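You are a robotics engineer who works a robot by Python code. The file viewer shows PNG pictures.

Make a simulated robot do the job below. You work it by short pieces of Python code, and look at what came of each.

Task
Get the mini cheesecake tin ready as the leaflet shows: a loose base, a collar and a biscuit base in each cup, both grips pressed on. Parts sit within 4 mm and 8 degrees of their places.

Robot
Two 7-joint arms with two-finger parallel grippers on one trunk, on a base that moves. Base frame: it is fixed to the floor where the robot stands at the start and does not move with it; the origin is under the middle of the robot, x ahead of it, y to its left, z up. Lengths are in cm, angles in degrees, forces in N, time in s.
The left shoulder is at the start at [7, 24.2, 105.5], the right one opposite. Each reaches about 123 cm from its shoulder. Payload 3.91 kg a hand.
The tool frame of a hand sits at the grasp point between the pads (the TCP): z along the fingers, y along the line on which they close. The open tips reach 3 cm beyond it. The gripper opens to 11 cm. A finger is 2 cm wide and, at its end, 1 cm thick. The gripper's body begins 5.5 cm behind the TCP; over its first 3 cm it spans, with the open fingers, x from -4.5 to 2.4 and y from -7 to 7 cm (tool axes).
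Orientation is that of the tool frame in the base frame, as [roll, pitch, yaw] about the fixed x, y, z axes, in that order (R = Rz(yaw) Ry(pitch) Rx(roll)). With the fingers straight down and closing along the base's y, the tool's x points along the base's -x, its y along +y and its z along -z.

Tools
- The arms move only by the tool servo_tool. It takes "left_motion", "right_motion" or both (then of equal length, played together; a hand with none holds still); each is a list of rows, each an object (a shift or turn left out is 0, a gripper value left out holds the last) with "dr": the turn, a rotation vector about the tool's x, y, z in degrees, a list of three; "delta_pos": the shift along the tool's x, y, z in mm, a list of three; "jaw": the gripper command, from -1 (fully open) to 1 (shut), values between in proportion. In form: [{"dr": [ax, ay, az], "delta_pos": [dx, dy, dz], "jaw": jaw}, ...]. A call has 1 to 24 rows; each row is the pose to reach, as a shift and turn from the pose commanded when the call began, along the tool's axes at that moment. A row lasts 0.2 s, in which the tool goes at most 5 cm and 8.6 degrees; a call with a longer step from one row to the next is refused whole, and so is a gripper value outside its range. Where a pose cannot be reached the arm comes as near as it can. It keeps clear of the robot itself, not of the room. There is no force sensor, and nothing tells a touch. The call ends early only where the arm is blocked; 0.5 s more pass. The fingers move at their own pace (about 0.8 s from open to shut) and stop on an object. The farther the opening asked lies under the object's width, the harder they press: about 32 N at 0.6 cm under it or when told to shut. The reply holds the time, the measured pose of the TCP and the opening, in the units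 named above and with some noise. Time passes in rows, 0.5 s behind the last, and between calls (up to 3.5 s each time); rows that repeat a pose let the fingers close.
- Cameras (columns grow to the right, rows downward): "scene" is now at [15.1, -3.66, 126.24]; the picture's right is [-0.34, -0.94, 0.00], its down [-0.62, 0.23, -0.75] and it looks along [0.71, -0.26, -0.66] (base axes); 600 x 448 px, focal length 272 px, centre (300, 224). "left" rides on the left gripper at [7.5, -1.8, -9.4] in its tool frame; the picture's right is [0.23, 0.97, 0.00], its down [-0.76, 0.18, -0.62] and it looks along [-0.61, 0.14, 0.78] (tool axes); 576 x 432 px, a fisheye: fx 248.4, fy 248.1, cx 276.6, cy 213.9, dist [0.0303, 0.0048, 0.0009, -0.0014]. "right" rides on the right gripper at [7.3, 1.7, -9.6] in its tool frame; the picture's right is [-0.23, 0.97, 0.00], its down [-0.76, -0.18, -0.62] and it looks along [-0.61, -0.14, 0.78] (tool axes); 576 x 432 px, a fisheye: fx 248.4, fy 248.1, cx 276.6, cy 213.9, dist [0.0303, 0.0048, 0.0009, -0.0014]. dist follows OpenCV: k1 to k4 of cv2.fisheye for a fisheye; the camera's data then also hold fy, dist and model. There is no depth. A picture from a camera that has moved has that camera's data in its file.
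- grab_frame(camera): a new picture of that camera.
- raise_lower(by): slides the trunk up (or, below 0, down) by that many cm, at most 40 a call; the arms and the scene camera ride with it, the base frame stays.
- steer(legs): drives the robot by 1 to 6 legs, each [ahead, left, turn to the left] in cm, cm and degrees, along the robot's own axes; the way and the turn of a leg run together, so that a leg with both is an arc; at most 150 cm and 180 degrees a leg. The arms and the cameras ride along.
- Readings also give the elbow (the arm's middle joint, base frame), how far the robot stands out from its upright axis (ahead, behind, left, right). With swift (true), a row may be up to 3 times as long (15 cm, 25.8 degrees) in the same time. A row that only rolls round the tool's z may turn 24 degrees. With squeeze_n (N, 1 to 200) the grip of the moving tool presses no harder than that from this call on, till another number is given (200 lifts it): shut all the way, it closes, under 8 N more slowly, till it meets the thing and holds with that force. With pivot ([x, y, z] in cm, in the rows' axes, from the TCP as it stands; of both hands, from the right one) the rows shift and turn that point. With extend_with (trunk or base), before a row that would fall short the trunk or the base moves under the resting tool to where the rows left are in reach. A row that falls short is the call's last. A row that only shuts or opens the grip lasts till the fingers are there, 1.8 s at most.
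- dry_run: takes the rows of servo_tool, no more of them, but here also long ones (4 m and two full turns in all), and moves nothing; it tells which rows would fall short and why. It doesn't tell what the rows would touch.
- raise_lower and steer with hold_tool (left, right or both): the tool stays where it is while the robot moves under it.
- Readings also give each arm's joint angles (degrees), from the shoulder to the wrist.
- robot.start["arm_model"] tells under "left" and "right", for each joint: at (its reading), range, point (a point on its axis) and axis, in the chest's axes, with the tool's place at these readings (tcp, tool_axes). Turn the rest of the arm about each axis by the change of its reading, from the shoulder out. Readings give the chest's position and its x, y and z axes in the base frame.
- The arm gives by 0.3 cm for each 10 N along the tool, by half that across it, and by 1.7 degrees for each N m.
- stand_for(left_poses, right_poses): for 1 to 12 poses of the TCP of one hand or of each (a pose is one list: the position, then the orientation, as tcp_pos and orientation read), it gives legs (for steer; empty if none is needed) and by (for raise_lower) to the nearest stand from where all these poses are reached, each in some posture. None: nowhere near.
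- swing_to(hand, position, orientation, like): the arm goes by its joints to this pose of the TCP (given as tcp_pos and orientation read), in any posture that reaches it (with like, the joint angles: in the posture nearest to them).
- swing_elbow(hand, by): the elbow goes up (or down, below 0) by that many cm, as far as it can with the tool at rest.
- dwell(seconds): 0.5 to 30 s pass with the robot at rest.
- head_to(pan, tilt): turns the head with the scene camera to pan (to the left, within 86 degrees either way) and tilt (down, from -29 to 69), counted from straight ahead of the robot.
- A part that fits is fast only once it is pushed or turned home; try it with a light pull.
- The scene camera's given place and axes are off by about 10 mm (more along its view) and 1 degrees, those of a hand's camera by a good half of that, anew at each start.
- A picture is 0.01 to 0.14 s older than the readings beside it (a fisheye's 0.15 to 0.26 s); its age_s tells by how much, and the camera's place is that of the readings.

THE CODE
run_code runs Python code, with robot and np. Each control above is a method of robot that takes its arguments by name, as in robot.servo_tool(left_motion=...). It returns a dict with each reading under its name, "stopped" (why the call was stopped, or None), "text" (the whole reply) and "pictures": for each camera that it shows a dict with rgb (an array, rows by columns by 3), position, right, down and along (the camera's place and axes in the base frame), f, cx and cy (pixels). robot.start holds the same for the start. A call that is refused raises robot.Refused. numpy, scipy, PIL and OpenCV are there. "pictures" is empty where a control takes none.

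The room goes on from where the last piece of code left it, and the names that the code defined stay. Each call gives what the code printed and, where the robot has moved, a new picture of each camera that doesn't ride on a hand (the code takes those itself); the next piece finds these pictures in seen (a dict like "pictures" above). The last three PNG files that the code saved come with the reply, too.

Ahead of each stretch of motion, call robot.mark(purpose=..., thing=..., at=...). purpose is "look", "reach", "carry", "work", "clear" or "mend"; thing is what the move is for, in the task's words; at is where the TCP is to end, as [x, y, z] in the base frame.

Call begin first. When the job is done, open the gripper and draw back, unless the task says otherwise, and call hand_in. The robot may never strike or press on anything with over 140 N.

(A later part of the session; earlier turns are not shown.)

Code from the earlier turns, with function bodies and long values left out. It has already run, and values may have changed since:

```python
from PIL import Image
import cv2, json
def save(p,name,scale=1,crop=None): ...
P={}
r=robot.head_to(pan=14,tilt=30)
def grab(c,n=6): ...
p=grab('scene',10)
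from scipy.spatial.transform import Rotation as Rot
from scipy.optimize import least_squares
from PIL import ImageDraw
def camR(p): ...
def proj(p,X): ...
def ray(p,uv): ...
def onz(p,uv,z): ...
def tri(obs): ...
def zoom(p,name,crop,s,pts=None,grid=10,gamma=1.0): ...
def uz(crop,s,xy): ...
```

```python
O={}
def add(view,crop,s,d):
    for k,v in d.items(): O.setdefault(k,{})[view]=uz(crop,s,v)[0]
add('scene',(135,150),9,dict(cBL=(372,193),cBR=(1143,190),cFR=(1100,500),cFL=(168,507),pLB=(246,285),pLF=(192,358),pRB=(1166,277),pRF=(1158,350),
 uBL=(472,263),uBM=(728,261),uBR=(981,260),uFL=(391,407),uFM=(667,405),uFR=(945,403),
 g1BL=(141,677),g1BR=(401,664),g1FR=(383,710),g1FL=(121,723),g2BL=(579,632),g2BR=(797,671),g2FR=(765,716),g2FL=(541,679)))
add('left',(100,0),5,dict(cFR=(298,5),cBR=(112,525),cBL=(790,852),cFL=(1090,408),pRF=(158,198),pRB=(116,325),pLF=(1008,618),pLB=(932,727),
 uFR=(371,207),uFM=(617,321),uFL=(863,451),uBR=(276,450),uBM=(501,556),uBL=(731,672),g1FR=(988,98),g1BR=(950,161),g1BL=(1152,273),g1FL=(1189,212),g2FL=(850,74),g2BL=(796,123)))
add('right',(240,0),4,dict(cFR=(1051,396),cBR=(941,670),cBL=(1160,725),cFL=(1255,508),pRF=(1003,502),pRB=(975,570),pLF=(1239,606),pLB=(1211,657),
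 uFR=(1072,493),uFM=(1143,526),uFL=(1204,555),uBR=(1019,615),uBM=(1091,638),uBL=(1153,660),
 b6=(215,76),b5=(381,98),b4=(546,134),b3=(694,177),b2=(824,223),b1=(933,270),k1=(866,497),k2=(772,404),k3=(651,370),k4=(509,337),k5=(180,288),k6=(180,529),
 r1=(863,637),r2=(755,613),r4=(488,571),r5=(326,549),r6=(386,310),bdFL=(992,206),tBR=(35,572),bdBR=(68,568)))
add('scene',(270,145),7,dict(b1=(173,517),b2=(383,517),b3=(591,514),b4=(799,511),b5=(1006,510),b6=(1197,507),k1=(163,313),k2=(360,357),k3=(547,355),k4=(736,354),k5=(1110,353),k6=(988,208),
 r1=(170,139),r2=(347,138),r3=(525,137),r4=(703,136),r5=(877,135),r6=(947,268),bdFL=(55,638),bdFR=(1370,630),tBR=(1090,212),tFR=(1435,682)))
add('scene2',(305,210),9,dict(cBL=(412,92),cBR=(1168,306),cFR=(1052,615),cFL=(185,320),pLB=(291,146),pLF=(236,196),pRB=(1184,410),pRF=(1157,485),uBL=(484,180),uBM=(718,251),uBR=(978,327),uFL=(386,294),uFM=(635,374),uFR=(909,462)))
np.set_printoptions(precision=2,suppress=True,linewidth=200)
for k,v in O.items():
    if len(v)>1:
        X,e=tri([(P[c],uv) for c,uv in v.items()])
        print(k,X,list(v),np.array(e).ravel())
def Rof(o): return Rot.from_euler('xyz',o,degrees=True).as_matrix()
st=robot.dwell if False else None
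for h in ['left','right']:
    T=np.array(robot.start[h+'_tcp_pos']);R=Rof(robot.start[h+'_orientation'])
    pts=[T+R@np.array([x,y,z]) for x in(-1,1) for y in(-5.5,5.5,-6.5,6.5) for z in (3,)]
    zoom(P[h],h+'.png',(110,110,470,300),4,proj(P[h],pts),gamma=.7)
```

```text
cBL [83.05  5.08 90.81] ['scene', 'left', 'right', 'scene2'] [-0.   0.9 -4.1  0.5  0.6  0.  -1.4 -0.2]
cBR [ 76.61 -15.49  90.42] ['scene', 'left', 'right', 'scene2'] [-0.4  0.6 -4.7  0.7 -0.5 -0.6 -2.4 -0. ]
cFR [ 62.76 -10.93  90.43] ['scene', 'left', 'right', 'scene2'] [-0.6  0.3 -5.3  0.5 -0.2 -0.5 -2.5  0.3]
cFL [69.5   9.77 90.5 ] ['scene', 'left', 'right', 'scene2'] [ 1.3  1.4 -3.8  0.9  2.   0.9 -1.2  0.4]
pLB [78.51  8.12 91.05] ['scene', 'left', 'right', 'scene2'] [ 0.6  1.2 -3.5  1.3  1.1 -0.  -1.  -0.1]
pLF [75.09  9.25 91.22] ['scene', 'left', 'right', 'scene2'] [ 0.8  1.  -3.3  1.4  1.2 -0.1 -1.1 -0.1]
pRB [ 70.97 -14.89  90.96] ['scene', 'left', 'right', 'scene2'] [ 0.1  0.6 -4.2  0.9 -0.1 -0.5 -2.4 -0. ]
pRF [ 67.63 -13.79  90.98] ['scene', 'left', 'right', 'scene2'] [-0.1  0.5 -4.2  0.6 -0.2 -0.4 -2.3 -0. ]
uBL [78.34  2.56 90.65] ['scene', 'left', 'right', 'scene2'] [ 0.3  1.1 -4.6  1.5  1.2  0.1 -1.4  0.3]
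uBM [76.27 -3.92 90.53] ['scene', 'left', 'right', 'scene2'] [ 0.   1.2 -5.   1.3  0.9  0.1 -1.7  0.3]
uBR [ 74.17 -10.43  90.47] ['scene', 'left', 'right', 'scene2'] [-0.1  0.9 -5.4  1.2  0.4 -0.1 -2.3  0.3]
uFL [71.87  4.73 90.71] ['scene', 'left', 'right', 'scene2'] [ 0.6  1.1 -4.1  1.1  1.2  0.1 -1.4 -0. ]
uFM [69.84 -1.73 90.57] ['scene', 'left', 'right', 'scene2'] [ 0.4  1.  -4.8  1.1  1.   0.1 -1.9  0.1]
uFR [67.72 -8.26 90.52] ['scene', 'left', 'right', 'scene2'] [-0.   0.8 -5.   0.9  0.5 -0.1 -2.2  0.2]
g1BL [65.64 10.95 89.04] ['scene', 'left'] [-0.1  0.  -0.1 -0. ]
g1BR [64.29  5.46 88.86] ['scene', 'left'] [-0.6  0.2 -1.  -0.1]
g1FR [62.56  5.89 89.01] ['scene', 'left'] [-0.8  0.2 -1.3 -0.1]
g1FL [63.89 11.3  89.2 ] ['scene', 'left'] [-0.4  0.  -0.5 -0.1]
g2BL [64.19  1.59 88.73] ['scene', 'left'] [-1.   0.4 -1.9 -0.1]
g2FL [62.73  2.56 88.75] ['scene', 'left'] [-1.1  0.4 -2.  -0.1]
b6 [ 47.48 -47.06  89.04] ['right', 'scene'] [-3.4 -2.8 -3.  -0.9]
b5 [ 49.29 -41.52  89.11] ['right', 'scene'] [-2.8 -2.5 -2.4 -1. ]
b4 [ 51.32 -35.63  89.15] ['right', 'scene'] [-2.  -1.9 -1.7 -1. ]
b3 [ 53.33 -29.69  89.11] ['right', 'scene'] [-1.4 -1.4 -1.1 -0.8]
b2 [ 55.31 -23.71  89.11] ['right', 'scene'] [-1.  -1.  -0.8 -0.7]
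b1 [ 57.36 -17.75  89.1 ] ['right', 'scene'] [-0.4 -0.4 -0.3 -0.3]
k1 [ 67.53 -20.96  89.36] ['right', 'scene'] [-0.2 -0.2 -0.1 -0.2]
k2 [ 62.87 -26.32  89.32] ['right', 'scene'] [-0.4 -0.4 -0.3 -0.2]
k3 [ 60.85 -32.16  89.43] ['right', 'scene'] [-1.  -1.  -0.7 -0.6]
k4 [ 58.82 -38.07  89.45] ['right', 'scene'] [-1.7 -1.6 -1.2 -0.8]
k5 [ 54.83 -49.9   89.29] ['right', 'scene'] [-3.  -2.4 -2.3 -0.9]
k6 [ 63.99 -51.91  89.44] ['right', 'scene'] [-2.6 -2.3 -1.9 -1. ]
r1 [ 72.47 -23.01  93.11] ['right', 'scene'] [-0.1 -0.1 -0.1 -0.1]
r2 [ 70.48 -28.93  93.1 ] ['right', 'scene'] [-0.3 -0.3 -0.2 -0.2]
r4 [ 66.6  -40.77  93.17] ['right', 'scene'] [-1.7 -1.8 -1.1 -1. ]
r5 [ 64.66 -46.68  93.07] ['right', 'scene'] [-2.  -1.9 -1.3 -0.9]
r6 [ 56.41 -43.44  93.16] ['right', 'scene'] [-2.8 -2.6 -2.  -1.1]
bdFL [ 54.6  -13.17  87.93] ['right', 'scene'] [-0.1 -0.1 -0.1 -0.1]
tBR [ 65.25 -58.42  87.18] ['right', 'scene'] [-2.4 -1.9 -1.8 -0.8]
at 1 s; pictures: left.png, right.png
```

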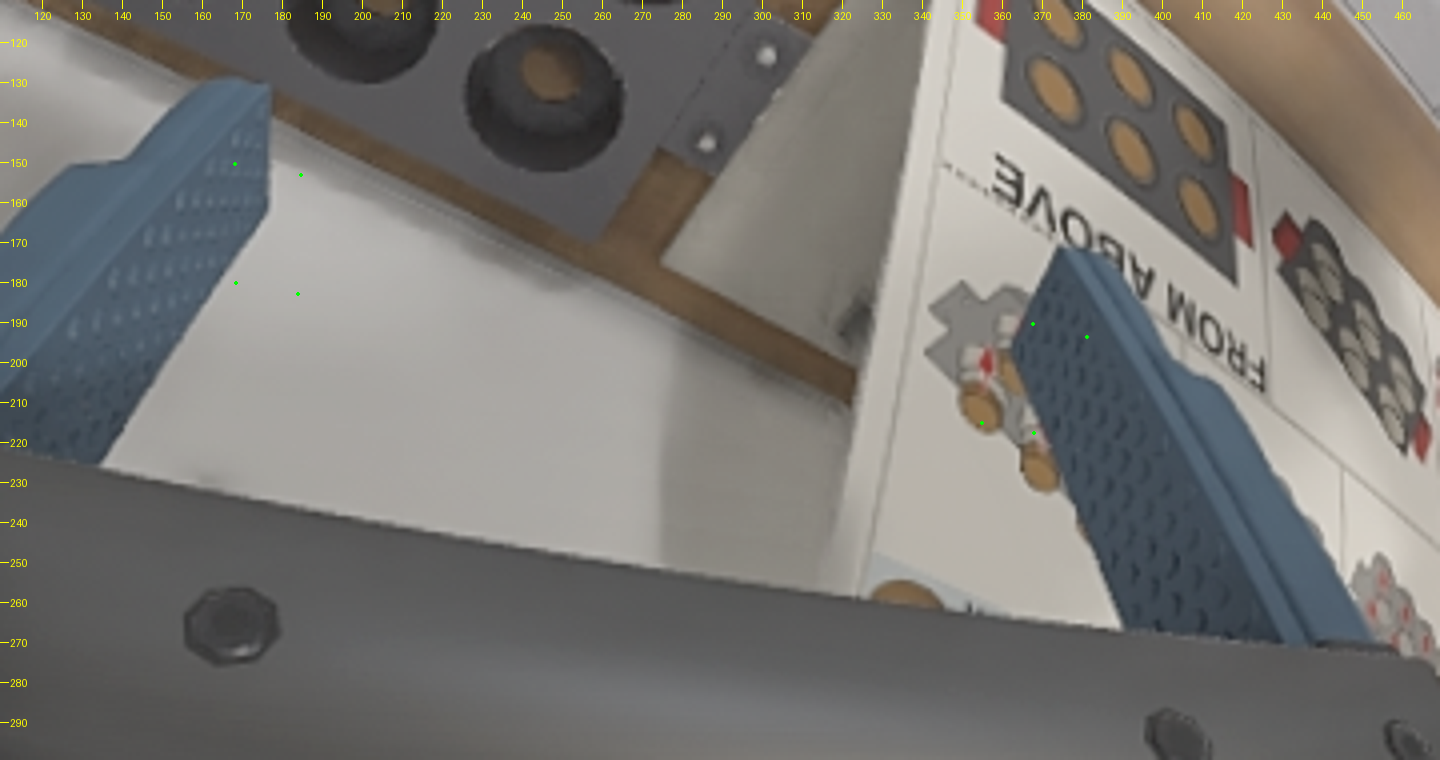

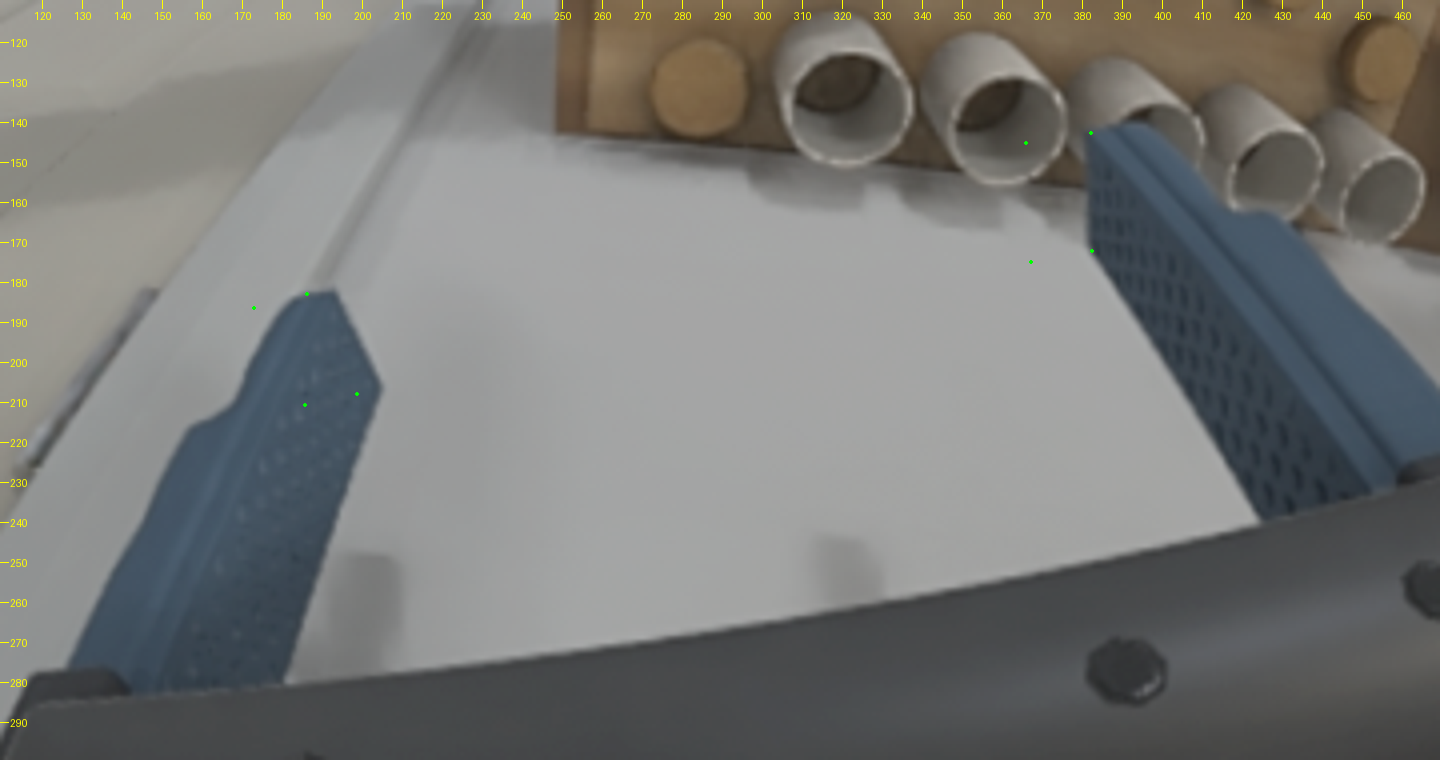

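```python
def fpts(h,st=robot.start):
    T=np.array(st[h+'_tcp_pos']);R=Rof(st[h+'_orientation'])
    return np.array([T+R@np.array([x,y,z]) for x in(-1,1) for y in(-5.5,5.5,-6.5,6.5) for z in (3,)])
zoom(P['scene'],'a.png',(60,0,200,120),10,proj(P['scene'],fpts('left')),gamma=.7)
zoom(P['scene'],'b.png',(420,0,540,90),10,proj(P['scene'],fpts('right')),gamma=.7)
zoom(P['scene2'],'c.png',(300,0,420,180),7,proj(P['scene2'],fpts('left')),gamma=.7)
```

```text
at 1 s; pictures: a.png, b.png, c.png
```

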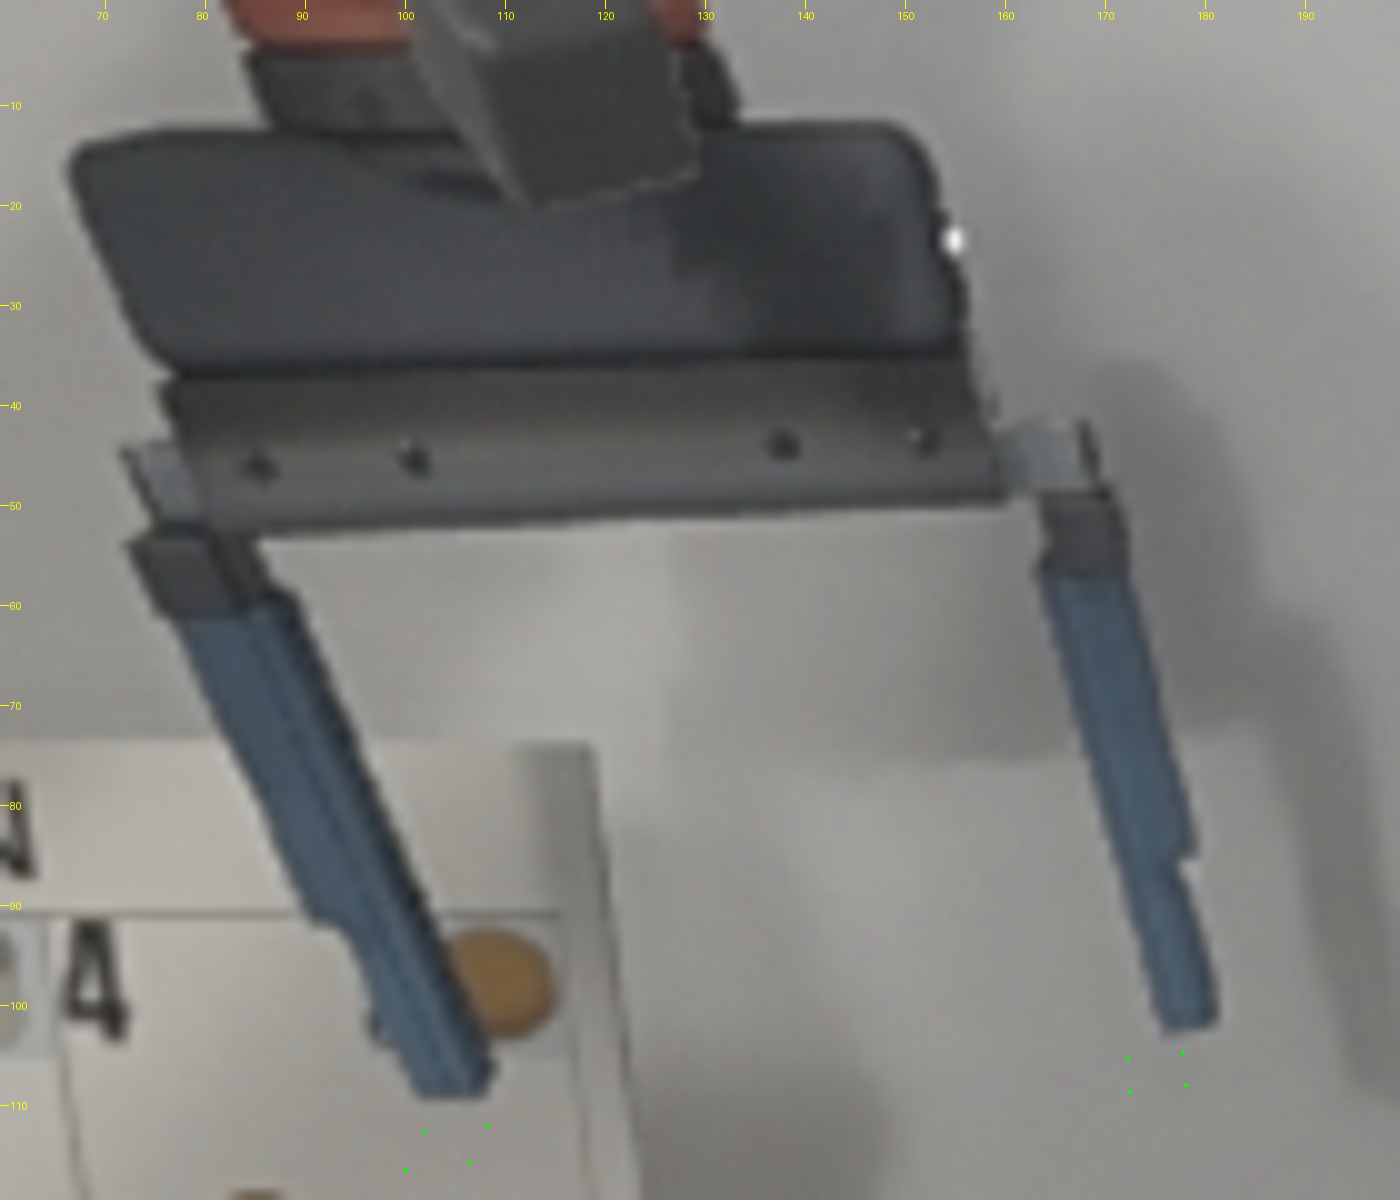

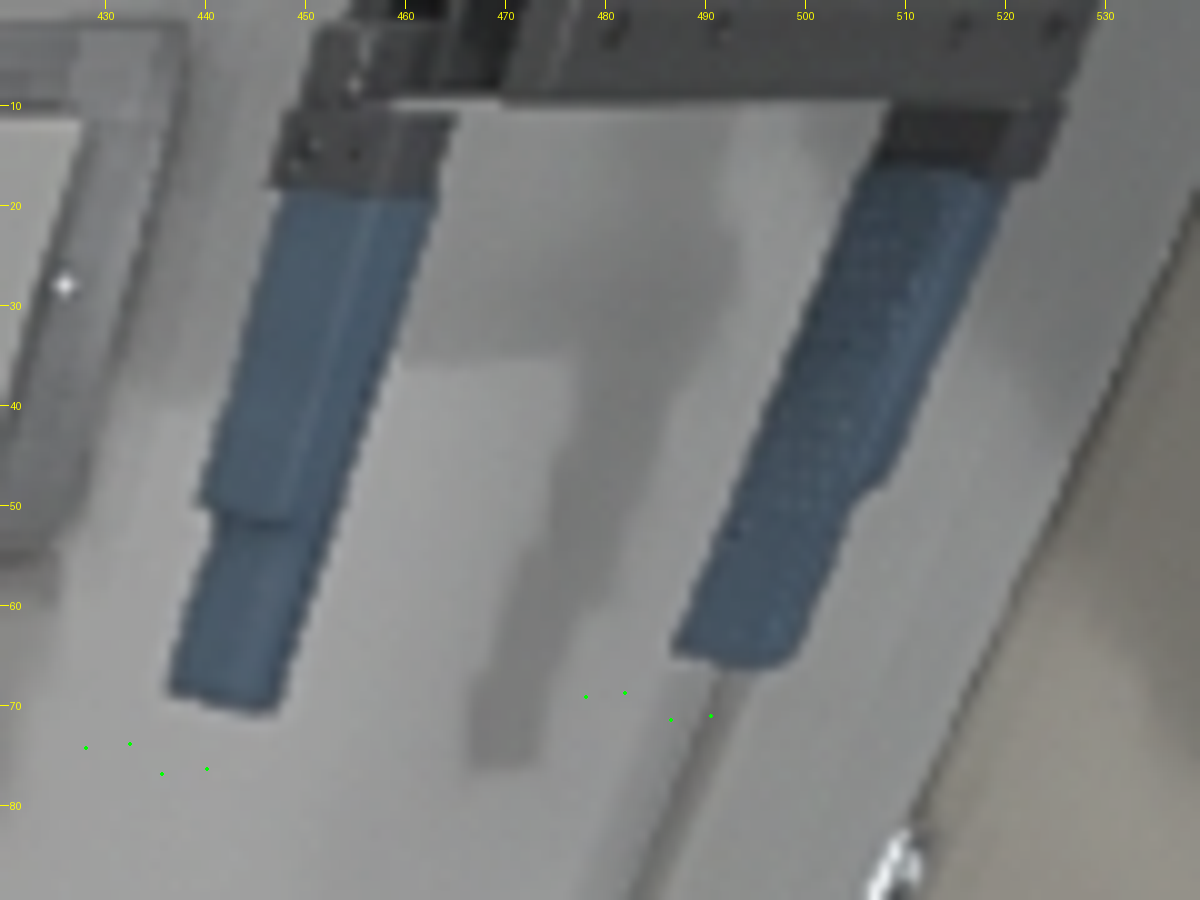

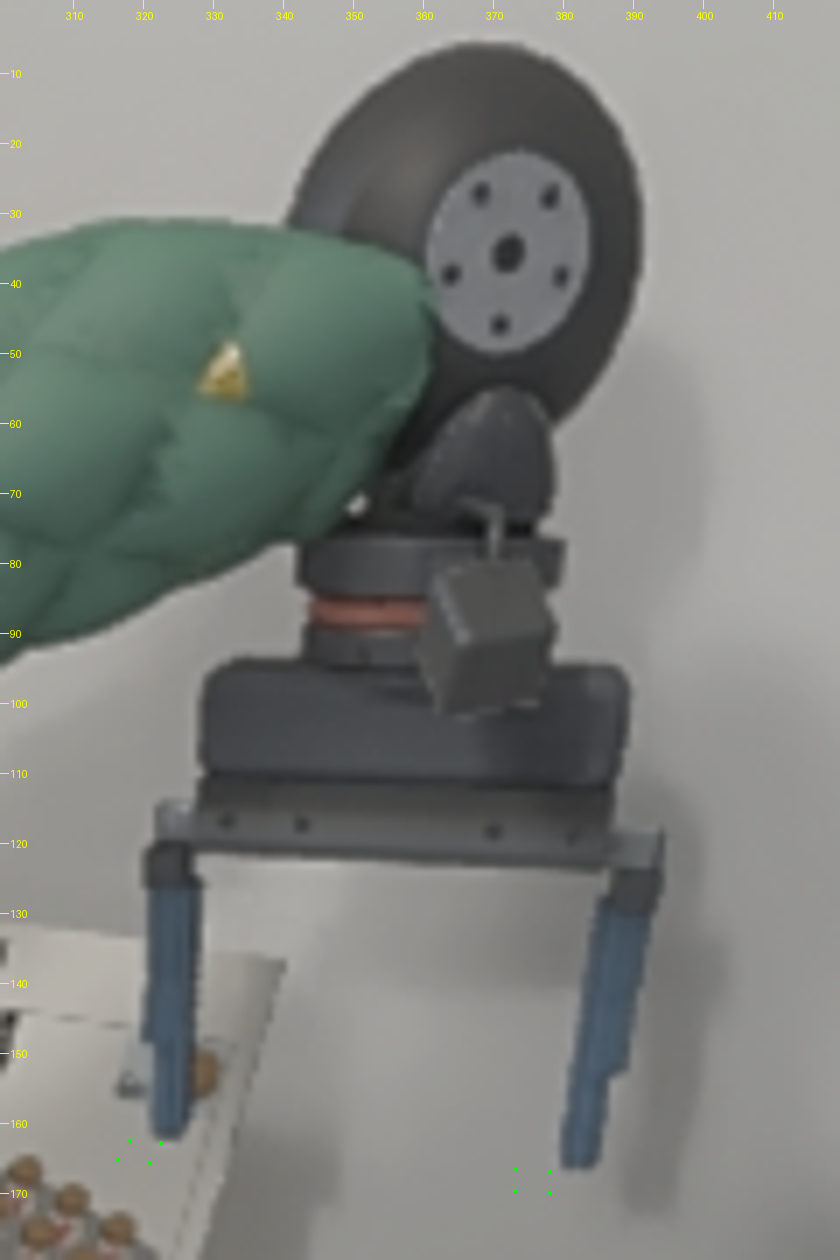

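```python
CAM={'scene':'scene','scene2':'scene','left':'left','right':'right'}
def corr(p,e):
    q=dict(p);R=camR(p)
    q['position']=p['position']+R@e[:3]
    R2=R@Rot.from_rotvec(np.radians(e[3:6])).as_matrix()
    q['right'],q['down'],q['along']=R2.T
    return q
def tp(h,v,st=robot.start):
    return np.array(st[h+'_tcp_pos'])+Rof(st[h+'_orientation'])@np.array(v,float)
FO=[] # view, hand, tool point, uv, state
def addf(view,hand,crop,s,lst,st=robot.start):
    for v,uv in lst: FO.append((view,hand,np.array(v,float),uz(crop,s,uv)[0],st))
addf('left','left',(110,110),4,[((1,-5.5,3),(270,86)),((-1,-5.5,3),(269,207)),((1,5.5,3),(1059,246)),((-1,5.5,3),(1011,345))])
addf('right','right',(110,110),4,[((1,-5.5,3),(334,291)),((-1,-5.5,3),(382,387)),((1,5.5,3),(1086,132)),((-1,5.5,3),(1087,247))])
addf('scene','left',(60,0),10,[((1,5.5,3),(481,1098)),((-1,5.5,3),(496,1066)),((1,-5.5,3),(1163,1033))])
addf('scene','right',(420,0),10,[((1,5.5,3),(279,713)),((-1,-5.5,3),(671,655)),((1,-5.5,3),(750,670))])
addf('scene2','left',(300,0),7,[((1,5.5,3),(184,1138)),((1,-5.5,3),(562,1167))])
LEV=[['cBL','cBR','cFR','cFL','uBL','uBM','uBR','uFL','uFM','uFR'],['b1','b2','b3','b4','b5','b6'],['k1','k2','k3','k4','k5','k6'],['r1','r2','r4','r5','r6'],['pLB','pLF','pRB','pRF'],['g1BL','g1BR','g1FR','g1FL','g2BL','g2FL']]
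def BA():
    keys=[k for k,v in O.items() if len(v)>1]
    X0=np.array([tri([(P[c],uv) for c,uv in O[k].items()])[0] for k in keys])
    ci={'scene':0,'left':1,'right':2}
    def res(x):
        E=x[:18].reshape(3,6);g=x[18:21];X=dict(zip(keys,x[21:].reshape(-1,3)))
        Q={v:corr(P[v],E[ci[CAM[v]]]) for v in CAM}
        r=[E[0]/np.array([1,1,1.5,1,1,1]),E[1]/.6,E[2]/.6,g/np.array([.05,.05,.1])]
        for v in CAM:
            ks=[k for k in keys if v in O[k]]
            if ks: r.append(((proj(Q[v],np.array([X[k] for k in ks]))-np.array([O[k][v] for k in ks]))/.4).ravel())
        for v,h,pt,uv,st in FO:
            q=pt+g*np.sign(pt)
            r.append((proj(Q[v],tp(h,q,st))[0]-uv)/.6)
        for L in LEV:
            z=np.array([X[k][2] for k in L if k in X]);r.append((z-z.mean())/.03)
        return np.concatenate(r)
    s=least_squares(res,np.r_[np.zeros(21),X0.ravel()],loss='soft_l1')
    E=s.x[:18].reshape(3,6)
    C=np.linalg.inv(s.jac.T@s.jac);sd=np.sqrt(np.diag(C))
    print('cost',s.cost,len(s.fun),'\n',E,'\n',sd[:18].reshape(3,6),s.x[18:21])
    return dict(zip(['scene','left','right'],E)),dict(zip(keys,s.x[21:].reshape(-1,3))),dict(zip(keys,sd[21:].reshape(-1,3)))
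E,X,SD=BA()
Q={v:corr(P[v],E[CAM[v]]) for v in CAM}
for k in X: print(k,X[k],SD[k],np.array([proj(Q[v],X[k])[0]-uv for v,uv in O[k].items()]).ravel())
for v,h,pt,uv,st in FO: print(v,h,pt,proj(Q[v],tp(h,pt,st))[0]-uv)
```

```text
cost 43.74686624652874 302 
 [[-0.86  1.32  1.31  0.84  0.01 -0.25]
 [ 0.15  1.01  1.02 -0.34 -0.6   0.28]
 [-0.68 -0.03  0.44 -0.46 -0.02  0.54]] 
 [[0.16 0.19 0.08 0.16 0.13 0.05]
 [0.05 0.11 0.12 0.39 0.17 0.11]
 [0.04 0.08 0.12 0.24 0.12 0.09]] [-0.07  0.09  0.01]
cBL [85.22  5.86 89.28] [0.22 0.08 0.14] [-0.11  0.13 -0.01 -0.05 -1.36  0.03 -0.15 -0.01]
cBR [ 78.17 -15.13  89.27] [0.17 0.07 0.14] [ 0.07 -0.26  0.1  -0.02 -0.34 -0.32 -0.11 -0.3 ]
cFR [ 63.93 -10.4   89.25] [0.14 0.07 0.14] [-0.66 -0.58 -0.43 -0.39  0.03  0.09 -0.17 -0.05]
cFL [70.96 10.67 89.26] [0.15 0.07 0.14] [-0.09 -0.1  -0.21 -0.31  1.16  0.74 -0.2  -0.14]
pLB [80.29  8.93 89.78] [0.19 0.08 0.14] [ 0.09 -0.24  0.22  0.01 -0.05 -0.3   0.32 -0.41]
pLF [76.81 10.12 89.79] [0.17 0.07 0.14] [ 0.2  -0.05  0.25  0.13 -0.5  -0.47  0.1  -0.06]
pRB [ 72.36 -14.51  89.79] [0.15 0.07 0.14] [ 0.57 -0.25  0.66 -0.01 -0.08 -0.11  0.13 -0.27]
pRF [ 68.95 -13.36  89.79] [0.14 0.07 0.14] [ 0.27 -0.27  0.8  -0.21 -0.16  0.16  0.2  -0.29]
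uBL [80.1   3.29 89.28] [0.19 0.06 0.14] [ 0.07  0.31 -0.06  0.31 -0.02 -0.23 -0.08  0.36]
uBM [77.87 -3.33 89.27] [0.17 0.06 0.14] [ 0.02  0.29 -0.14  0.15  0.22 -0.04 -0.05  0.15]
uBR [75.66 -9.95 89.27] [0.16 0.07 0.14] [ 0.12  0.14 -0.27  0.14  0.22 -0.09 -0.35  0.09]
uFL [73.44  5.51 89.28] [0.16 0.06 0.14] [ 0.11  0.3   0.03  0.13 -0.22 -0.1  -0.08  0.05]
uFM [71.27 -1.09 89.27] [0.15 0.06 0.14] [ 0.19  0.14 -0.09  0.03  0.12  0.01 -0.27 -0.04]
uFR [69.04 -7.73 89.27] [0.14 0.05 0.14] [ 0.07  0.03 -0.04 -0.05  0.05  0.14 -0.1   0.04]
g1BL [67.25 11.69 87.15] [0.16 0.08 0.16] [ 0.34 -0.07  0.21  0.02]
g1BR [65.76  6.   87.14] [0.15 0.06 0.16] [ 0.13 -0.2   0.11 -0.04]
g1FR [63.96  6.5  87.15] [0.15 0.07 0.16] [-0.19  0.45 -0.19  0.08]
g1FL [65.42 12.11 87.16] [0.16 0.08 0.16] [-0.14  0.65 -0.2   0.1 ]
g2BL [65.6   2.06 87.14] [0.15 0.06 0.16] [-0.29 -0.16 -0.11 -0.09]
g2FL [64.1   3.08 87.14] [0.15 0.07 0.16] [-0.56 -0.08 -0.19 -0.09]
b6 [ 48.31 -47.18  87.69] [0.11 0.08 0.14] [-0.18 -0.22 -0.44 -0.25]
b5 [ 50.14 -41.53  87.69] [0.11 0.08 0.14] [-0.13 -0.14 -0.26 -0.15]
b4 [ 52.18 -35.5   87.7 ] [0.11 0.07 0.14] [-0.01 -0.   -0.02  0.01]
b3 [ 54.22 -29.44  87.69] [0.12 0.08 0.14] [ 0.09  0.02  0.11 -0.03]
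b2 [ 56.24 -23.33  87.7 ] [0.12 0.08 0.14] [-0.05 -0.03 -0.06 -0.02]
b1 [ 58.33 -17.27  87.7 ] [0.13 0.08 0.14] [-0.03  0.09  0.01  0.19]
k1 [ 68.85 -20.56  87.92] [0.15 0.09 0.14] [0.1  0.13 0.14 0.22]
k2 [ 63.99 -26.08  87.91] [0.14 0.12 0.14] [0.34 0.22 0.68 0.25]
k3 [ 61.98 -32.    87.91] [0.13 0.08 0.14] [0.16 0.18 0.29 0.29]
k4 [ 59.92 -38.05  87.92] [0.12 0.07 0.14] [0.05 0.11 0.11 0.21]
k5 [ 55.81 -50.17  87.91] [0.11 0.08 0.14] [ 0.02 -0.03  0.02 -0.12]
k6 [ 65.31 -52.35  87.92] [0.14 0.09 0.14] [-0.06 -0.02 -0.1   0.02]
r1 [ 74.02 -22.62  91.65] [0.15 0.09 0.13] [0.04 0.13 0.07 0.35]
r2 [ 71.94 -28.71  91.64] [0.15 0.1  0.14] [0.24 0.22 0.4  0.34]
r4 [ 68.03 -40.87  91.64] [0.12 0.07 0.13] [-0.04 -0.05 -0.08 -0.1 ]
r5 [ 65.95 -46.99  91.64] [0.12 0.08 0.14] [ 0.19  0.06  0.45 -0.1 ]
r6 [ 57.47 -43.53  91.65] [0.1  0.07 0.13] [-0.17 -0.07 -0.37  0.02]
bdFL [ 55.47 -12.65  86.61] [0.14 0.09 0.18] [0.13 0.13 0.15 0.15]
tBR [ 66.55 -59.03  85.74] [0.18 0.13 0.23] [0.16 0.12 0.32 0.15]
left left [ 1.  -5.5  3. ] [ 1.82 -1.09]
left left [-1.  -5.5  3. ] [1.41 1.36]
left left [1.  5.5 3. ] [-0.7  -1.41]
left left [-1.   5.5  3. ] [-1.91  1.4 ]
right right [ 1.  -5.5  3. ] [ 0.82 -0.96]
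right right [-1.  -5.5  3. ] [1.53 0.68]
right right [1.  5.5 3. ] [-1.71 -0.84]
right right [-1.   5.5  3. ] [-1.32  0.76]
scene left [1.  5.5 3. ] [ 0.07 -0.35]
scene left [-1.   5.5  3. ] [ 0.41 -0.57]
scene left [ 1.  -5.5  3. ] [-0.69 -0.16]
scene right [1.  5.5 3. ] [ 0.82 -0.01]
scene right [-1.  -5.5  3. ] [-0.55 -0.34]
scene right [ 1.  -5.5  3. ] [0.45 0.17]
scene2 left [1.  5.5 3. ] [-0.18  0.32]
scene2 left [ 1.  -5.5  3. ] [-0.83  0.11]
at 1 s; pictures: none, as the robot has not moved
```

```python
YAW=-18.45
nv=np.array([np.cos(np.radians(YAW)),np.sin(np.radians(YAW)),0]);tv=np.array([-nv[1],nv[0],0]);zv=np.array([0,0,1.])
TB=np.array([nv,tv,zv]).T
def W(n,t,z): return TB@np.array([n,t,z],float)
def NT(X): return np.asarray(X)@TB
for k in X: print(k,NT(X[k]),end='; ')
def ortho(q,z,n0,n1,t0,t1,s,name=None,gamma=.7,circ=(),grid=1,ret=False):
    # up = +n, left = +t
    n=n1-(np.arange(int((n1-n0)*s))+.5)/s;t=t1-(np.arange(int((t1-t0)*s))+.5)/s
    T,N=np.meshgrid(t,n)
    Xs=np.stack([N,T,np.full_like(N,z)],-1).reshape(-1,3)@TB.T
    uv=proj(q,Xs).reshape(len(n),len(t),2).astype(np.float32)
    a=cv2.remap(q['rgb'],uv[...,0],uv[...,1],cv2.INTER_CUBIC)
    if ret: return a
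    a=((a/255.)**gamma*255).astype(np.uint8)
    im=Image.fromarray(a);d=ImageDraw.Draw(im)
    for v in np.arange(np.ceil(n0),n1,grid):
        y=(n1-v)*s;d.line([(0,y),(8,y)],fill=(255,255,0));d.text((10,y-5),'%g'%v,fill=(255,255,0))
    for v in np.arange(np.ceil(t0),t1,grid):
        x=(t1-v)*s;d.line([(x,0),(x,8)],fill=(255,255,0));d.text((x-8,10),'%g'%v,fill=(255,255,0))
    for cn,ct,r in circ:
        x=(t1-ct)*s;y=(n1-cn)*s;d.ellipse([x-r*s,y-r*s,x+r*s,y+r*s],outline=(0,255,0))
    if name: im.save(name)
    return im
ortho(Q['left'],89.27,56,84,4,40,40,'a.png',gamma=.55)
ortho(Q['right'],87.7,54,84,-38,8,32,'b.png')
zoom(P['scene2'],'c.png',(430,230,600,380),8,gamma=.7)
```

```text
cBL [78.99 32.53 89.28]; cBR [78.94 10.39 89.27]; cFR [63.94 10.36 89.25]; cFL [63.94 32.58 89.26]; pLB [73.33 33.88 89.78]; pLF [69.66 33.91 89.79]; pRB [73.24  9.13 89.79]; pRF [69.63  9.15 89.79]; uBL [74.94 28.47 89.28]; uBM [74.93 21.48 89.27]; uBR [74.92 14.51 89.27]; uFL [67.92 28.47 89.28]; uFM [67.95 21.52 89.27]; uFR [67.94 14.52 89.27]; g1BL [60.09 32.37 87.15]; g1BR [60.48 26.51 87.14]; g1FR [58.62 26.4  87.15]; g1FL [58.23 32.19 87.16]; g2BL [61.58 22.71 87.14]; g2FL [59.83 23.2  87.14]; b6 [ 60.76 -29.47  87.69]; b5 [ 60.71 -23.53  87.69]; b4 [ 60.74 -17.16  87.7 ]; b3 [ 60.75 -10.76  87.69]; b2 [60.73 -4.33 87.7 ]; b1 [60.8   2.08 87.7 ]; k1 [71.81  2.29 87.92]; k2 [68.96 -4.49 87.91]; k3 [ 68.92 -10.74  87.91]; k4 [ 68.88 -17.13  87.92]; k5 [ 68.82 -29.92  87.91]; k6 [ 78.53 -28.99  87.92]; r1 [77.37  1.97 91.65]; r2 [77.33 -4.47 91.64]; r4 [ 77.47 -17.24  91.64]; r5 [ 77.43 -23.71  91.64]; r6 [ 68.29 -23.11  91.65]; bdFL [56.62  5.55 86.61]; tBR [ 81.81 -34.94  85.74];
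at 1 s; pictures: a.png, b.png, c.png
```

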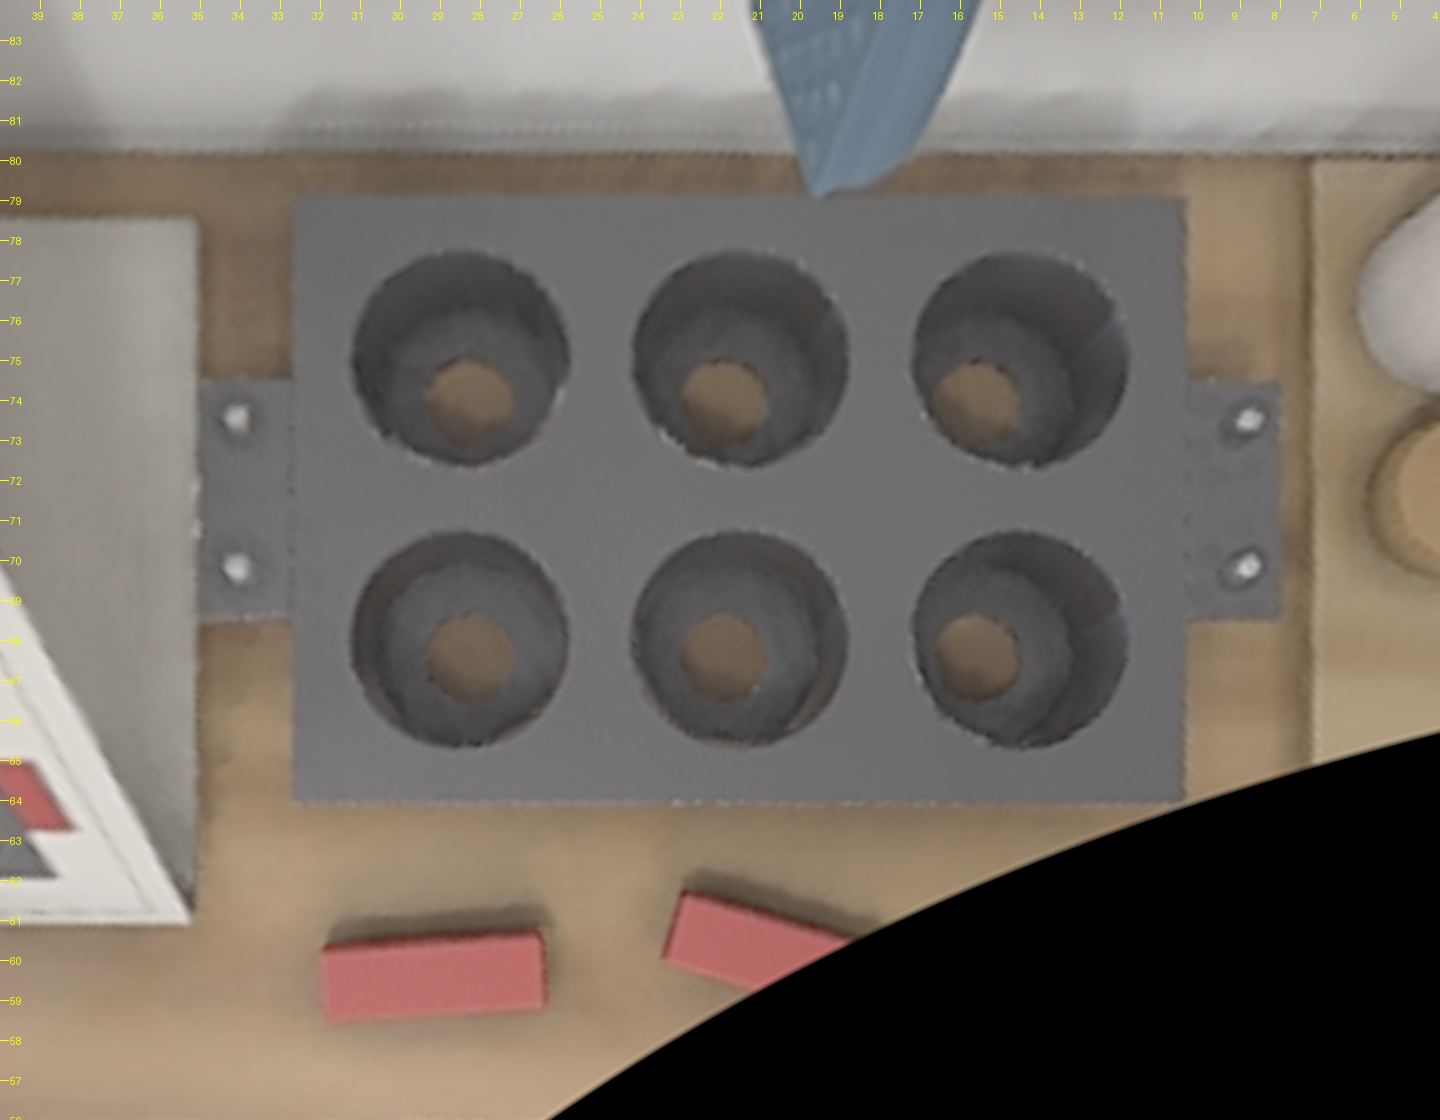

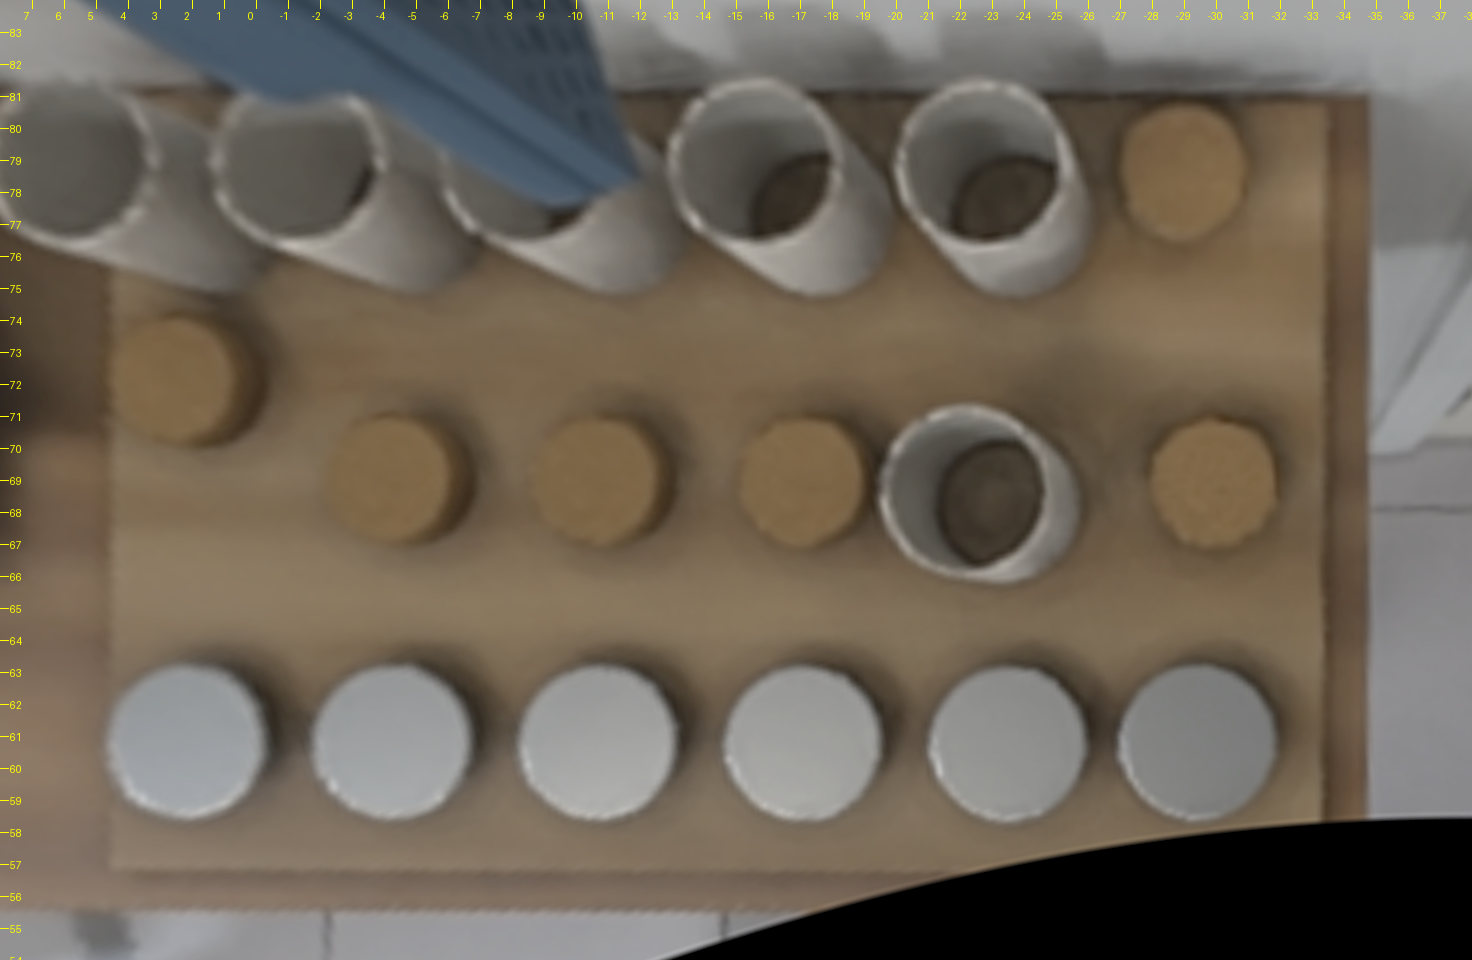

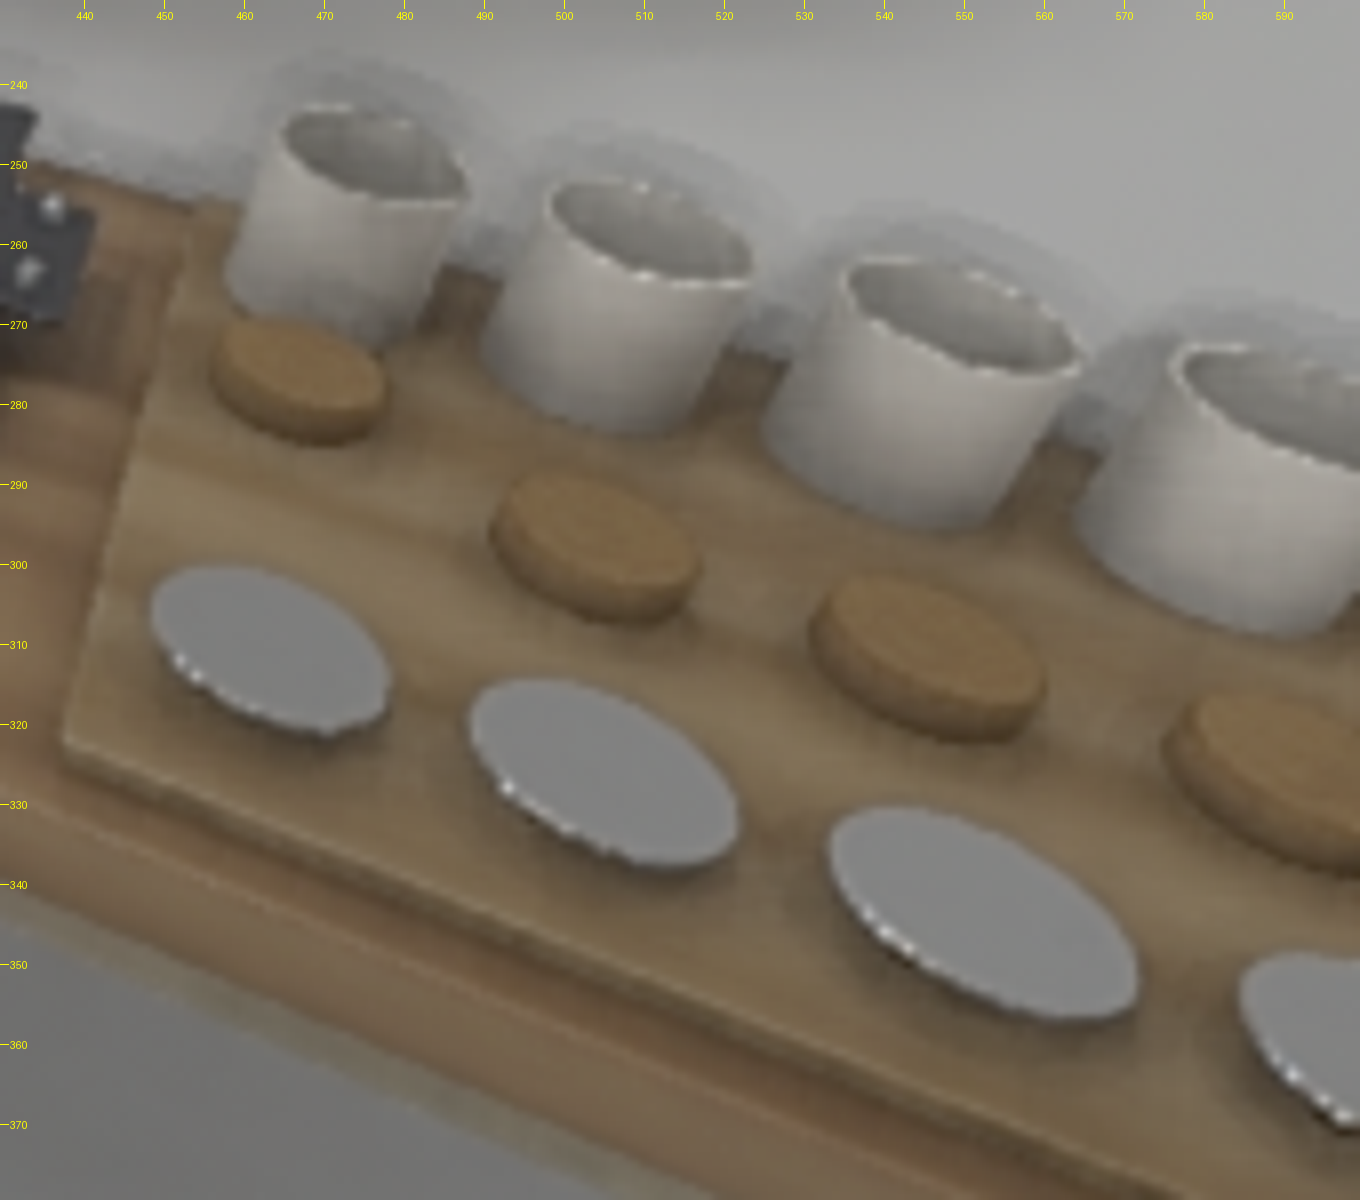

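```python
print('leaflet top corner',NT(tri([(Q['scene'],(118.5,74.2)),(Q['scene2'],(340,136.6))])[0]))
for v,uv in [('scene',(136,226.5)),('scene2',(306.5,257)),('left',(348.3,74.2))]: print('leaflet foot',NT(onz(Q[v],uv,85.9)))
# top corner on the plane t=36.2
for v,uv in [('scene',(118.5,74.2)),('scene2',(340,136.6))]:
    d=NT(ray(Q[v],uv)[0]);o=NT(Q[v]['position']);print(o+d*(36.2-o[1])/d[1])
print('skirting foot',NT(onz(Q['scene'],[(200,336),(250,335.5),(340,333.5)],0)))
print('door foot',NT(onz(Q['scene'],[(450,328),(540,326.5)],0)))
print('right cam: floor',NT(onz(Q['right'],[(200,77.5),(230,77)],0)))
zoom(P['scene'],'a.png',(100,290,450,390),4,gamma=.7)
AM=robot.start['arm_model']
def FK(h,q,chest=None):
    m=AM[h];R=np.eye(3);p=np.zeros(3);pts=[]
    for i in range(7):
        a=np.array(m['axis'][i]);a=a/np.linalg.norm(a);c=np.array(m['point'][i])
        pts.append(R@c+p)
        Ri=Rot.from_rotvec(a*np.radians(q[i]-m['at'][i])).as_matrix()
        p=p+R@(c-Ri@c);R=R@Ri
    st=chest or robot.start
    C=np.array(st['chest axes']).T;o=np.array(st['chest position'])
    return C@(R@np.array(m['tcp'])+p)+o, C@R@np.array(m['tool_axes']).T, np.array(pts)@C.T+o
for h in ['left','right']:
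    a=FK(h,AM[h]['at']);print(a[0],a[1],a[2])
r=robot.grab_frame(camera='right');print(r['text'])
```

```text
leaflet top corner [ 76.5   36.3  112.17]
leaflet foot [[61.03 36.27 85.9 ]]
leaflet foot [[61.27 36.12 85.9 ]]
leaflet foot [[60.81 36.28 85.9 ]]
[ 76.34  36.2  112.21]
[ 76.29  36.2  112.21]
skirting foot [[ 81.18  47.57   0.  ]
 [ 80.86  23.84   0.  ]
 [ 80.81 -19.2    0.  ]]
door foot [[  82.32  -73.36    0.  ]
 [  82.03 -118.03    0.  ]]
right cam: floor [[ 82.8  -67.48   0.  ]
 [ 82.47 -52.3    0.  ]]
[ 72.81   6.41 112.79] [[-1.   -0.    0.01]
 [-0.    1.   -0.  ]
 [-0.01 -0.   -1.  ]] [[  7.02  15.56 105.56]
 [  7.02  24.22 105.57]
 [ 20.77  32.62 107.45]
 [ 54.5   49.24 113.25]
 [ 62.6   36.49 119.62]
 [ 72.66   6.43 131.79]
 [ 72.7    6.43 126.29]]
[ 57.48 -51.19 118.  ] [[-1.    0.    0.01]
 [ 0.    1.   -0.  ]
 [-0.01 -0.   -1.  ]] [[  7.02 -15.62 105.56]
 [  7.02 -24.28 105.56]
 [ 10.13 -40.08 107.57]
 [ 20.45 -76.09 114.15]
 [ 33.46 -70.19 122.21]
 [ 57.34 -51.13 137.  ]
 [ 57.38 -51.15 131.5 ]]
taken
at 1 s; pictures: a.png
```

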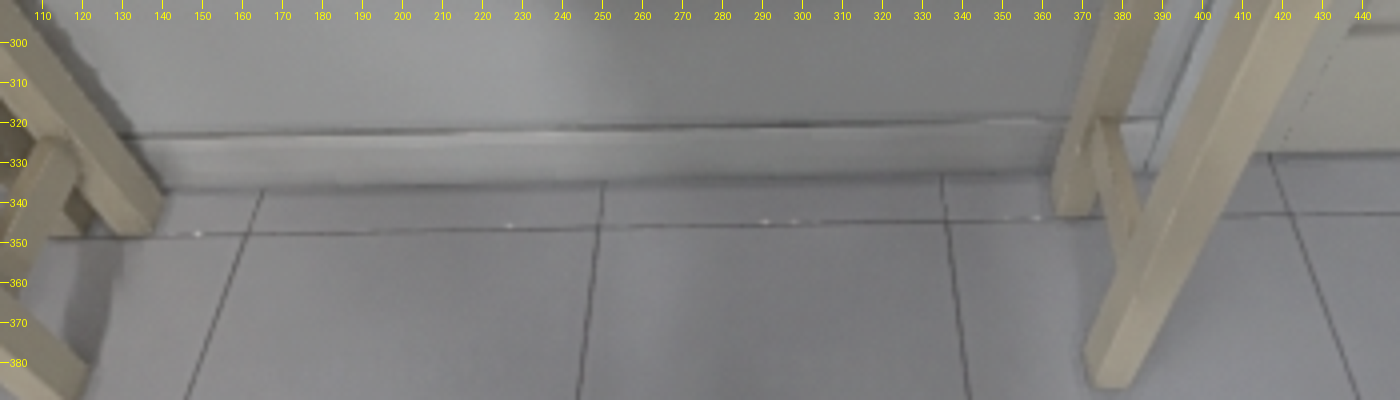

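```python
from scipy.spatial.transform import Slerp
R0=np.diag([-1.,1,-1])
def RO(dyaw=0,tilt=0):
    return Rot.from_euler('z',YAW+dyaw,degrees=True).as_matrix()@R0@Rot.from_euler('y',-tilt,degrees=True).as_matrix()
def JAW(o): return float(np.clip(1-2*o/11,-1,1))
def tip(n,t,z,R): return W(n,t,z)-3*R[:,2]
S=dict(robot.start)
def upd(r):
    for k,v in r.items():
        if k not in('pictures',): S[k]=v
    return r
def pose(h): return np.array(S[h+'_tcp_pos'],float),Rof(S[h+'_orientation'])
def show(h):
    T,R=pose(h);print(h,'tip',NT(T+3*R[:,2]),'ori',S[h+'_orientation'],'open',S[h+'_opening'],'q',S[h+'_joint angles'],'elbow',NT(S[h+'_elbow']),'t',S['time_s'],'stopped',S['stopped'])
def plan(start,wps,v=20,w=36,blend=3,acc=45,vend=None):
    """wps: (pos,R); rounded polyline, eased; returns poses each 0.2 s and the path parameter (waypoint index)"""
    Ps=np.array([start[0]]+[a[0] for a in wps]);Rs=Rot.from_matrix([start[1]]+[a[1] for a in wps])
    L=np.array([max(np.linalg.norm(Ps[i+1]-Ps[i]),np.degrees((Rs[i].inv()*Rs[i+1]).magnitude())*v/w,1e-4) for i in range(len(wps))])
    s=np.r_[0,np.cumsum(L)];sl=Slerp(s,Rs)
    def pos(u):
        for i in range(1,len(Ps)-1):
            b=min(blend,L[i-1]/2,L[i]/2)
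            if abs(u-s[i])<b:
                A=Ps[i]+(Ps[i-1]-Ps[i])*b/L[i-1];B=Ps[i]+(Ps[i+1]-Ps[i])*b/L[i];f=(u-s[i]+b)/(2*b)
                return (1-f)**2*A+2*f*(1-f)*Ps[i]+f*f*B
        return np.array([np.interp(u,s,Ps[:,k]) for k in range(3)])
    u=np.linspace(0,s[-1],2001);um=(u[1:]+u[:-1])/2
    vv=np.minimum(v,np.minimum(np.sqrt(2*acc*um),np.sqrt(2*(vend or acc*.5)*(s[-1]-um))))
    t=np.r_[0,np.cumsum(np.diff(u)/vv)];N=max(1,int(np.ceil(t[-1]/.2)))
    us=np.interp(np.arange(1,N+1)/N*t[-1],t,u)
    return [(pos(a),sl(min(a,s[-1])).as_matrix(),np.interp(a,s,np.arange(len(s)))) for a in us]
def rows(start,path,jaw=None):
    T,R=start;out=[]
    for i,(p,Rn,u) in enumerate(path):
        d=dict(delta_pos=[round(float(a),3) for a in R.T@(p-T)*10],dr=[round(float(a),3) for a in np.degrees(Rot.from_matrix(R.T@Rn).as_rotvec())])
        j=jaw(u) if callable(jaw) else jaw
        if j is not None: d['jaw']=j
        out.append(d)
    return out
def dry(h,wps):
    st=pose(h);r=robot.dry_run(**{h+'_motion':rows(st,[(a[0],a[1],0) for a in wps])});print(h,r['text'])
Rb=RO(42);Rv=RO(0);Rt=RO(0,20)
dry('right',[(tip(60.76,-29.47,98,Rb),Rb),(tip(60.76,-29.47,87.2,Rb),Rb),(tip(60.76,-29.47,95,Rb),Rb),(tip(74.9,28.5,95,Rv),Rv),(tip(74.9,28.5,89.5,Rv),Rv),(tip(67.9,28.5,95,Rv),Rv),(tip(77.4,2,95,Rt),Rt),(tip(77.4,-23.7,90,Rt),Rt),(tip(78.5,-29,87,Rt),Rt)])
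Rg=RO(3.8,25);Rp=RO(90,25)
dry('left',[(tip(50,40,103,Rg),Rg),(tip(59.3,29.3,86.4,Rg),Rg),(tip(59.3,29.3,95,Rg),Rg),(tip(71.5,33.9,95,Rp),Rp),(tip(71.5,33.9,89.6,Rp),Rp)])
d=NT(ray(Q['scene'],[(387,55),(433,55),(395,2),(438,2)]));o=NT(Q['scene']['position']);print(o+d*((81.5-o[0])/d[:,0])[:,None])
```

```text
right right hand would fall short: row 4, 5, 6, 7 (row 4: the arm would meet the other arm; short by 10.2 cm and 8.0 degrees; another posture of the arm reaches the last pose; with extend_with the robot looks for a place from which the rows are in reach)
left every row is in reach
[[ 81.5  -17.83 114.67]
 [ 81.5  -27.58 114.67]
 [ 81.5  -17.54 123.28]
 [ 81.5  -25.75 123.3 ]]
at 1 s; pictures: scene
```

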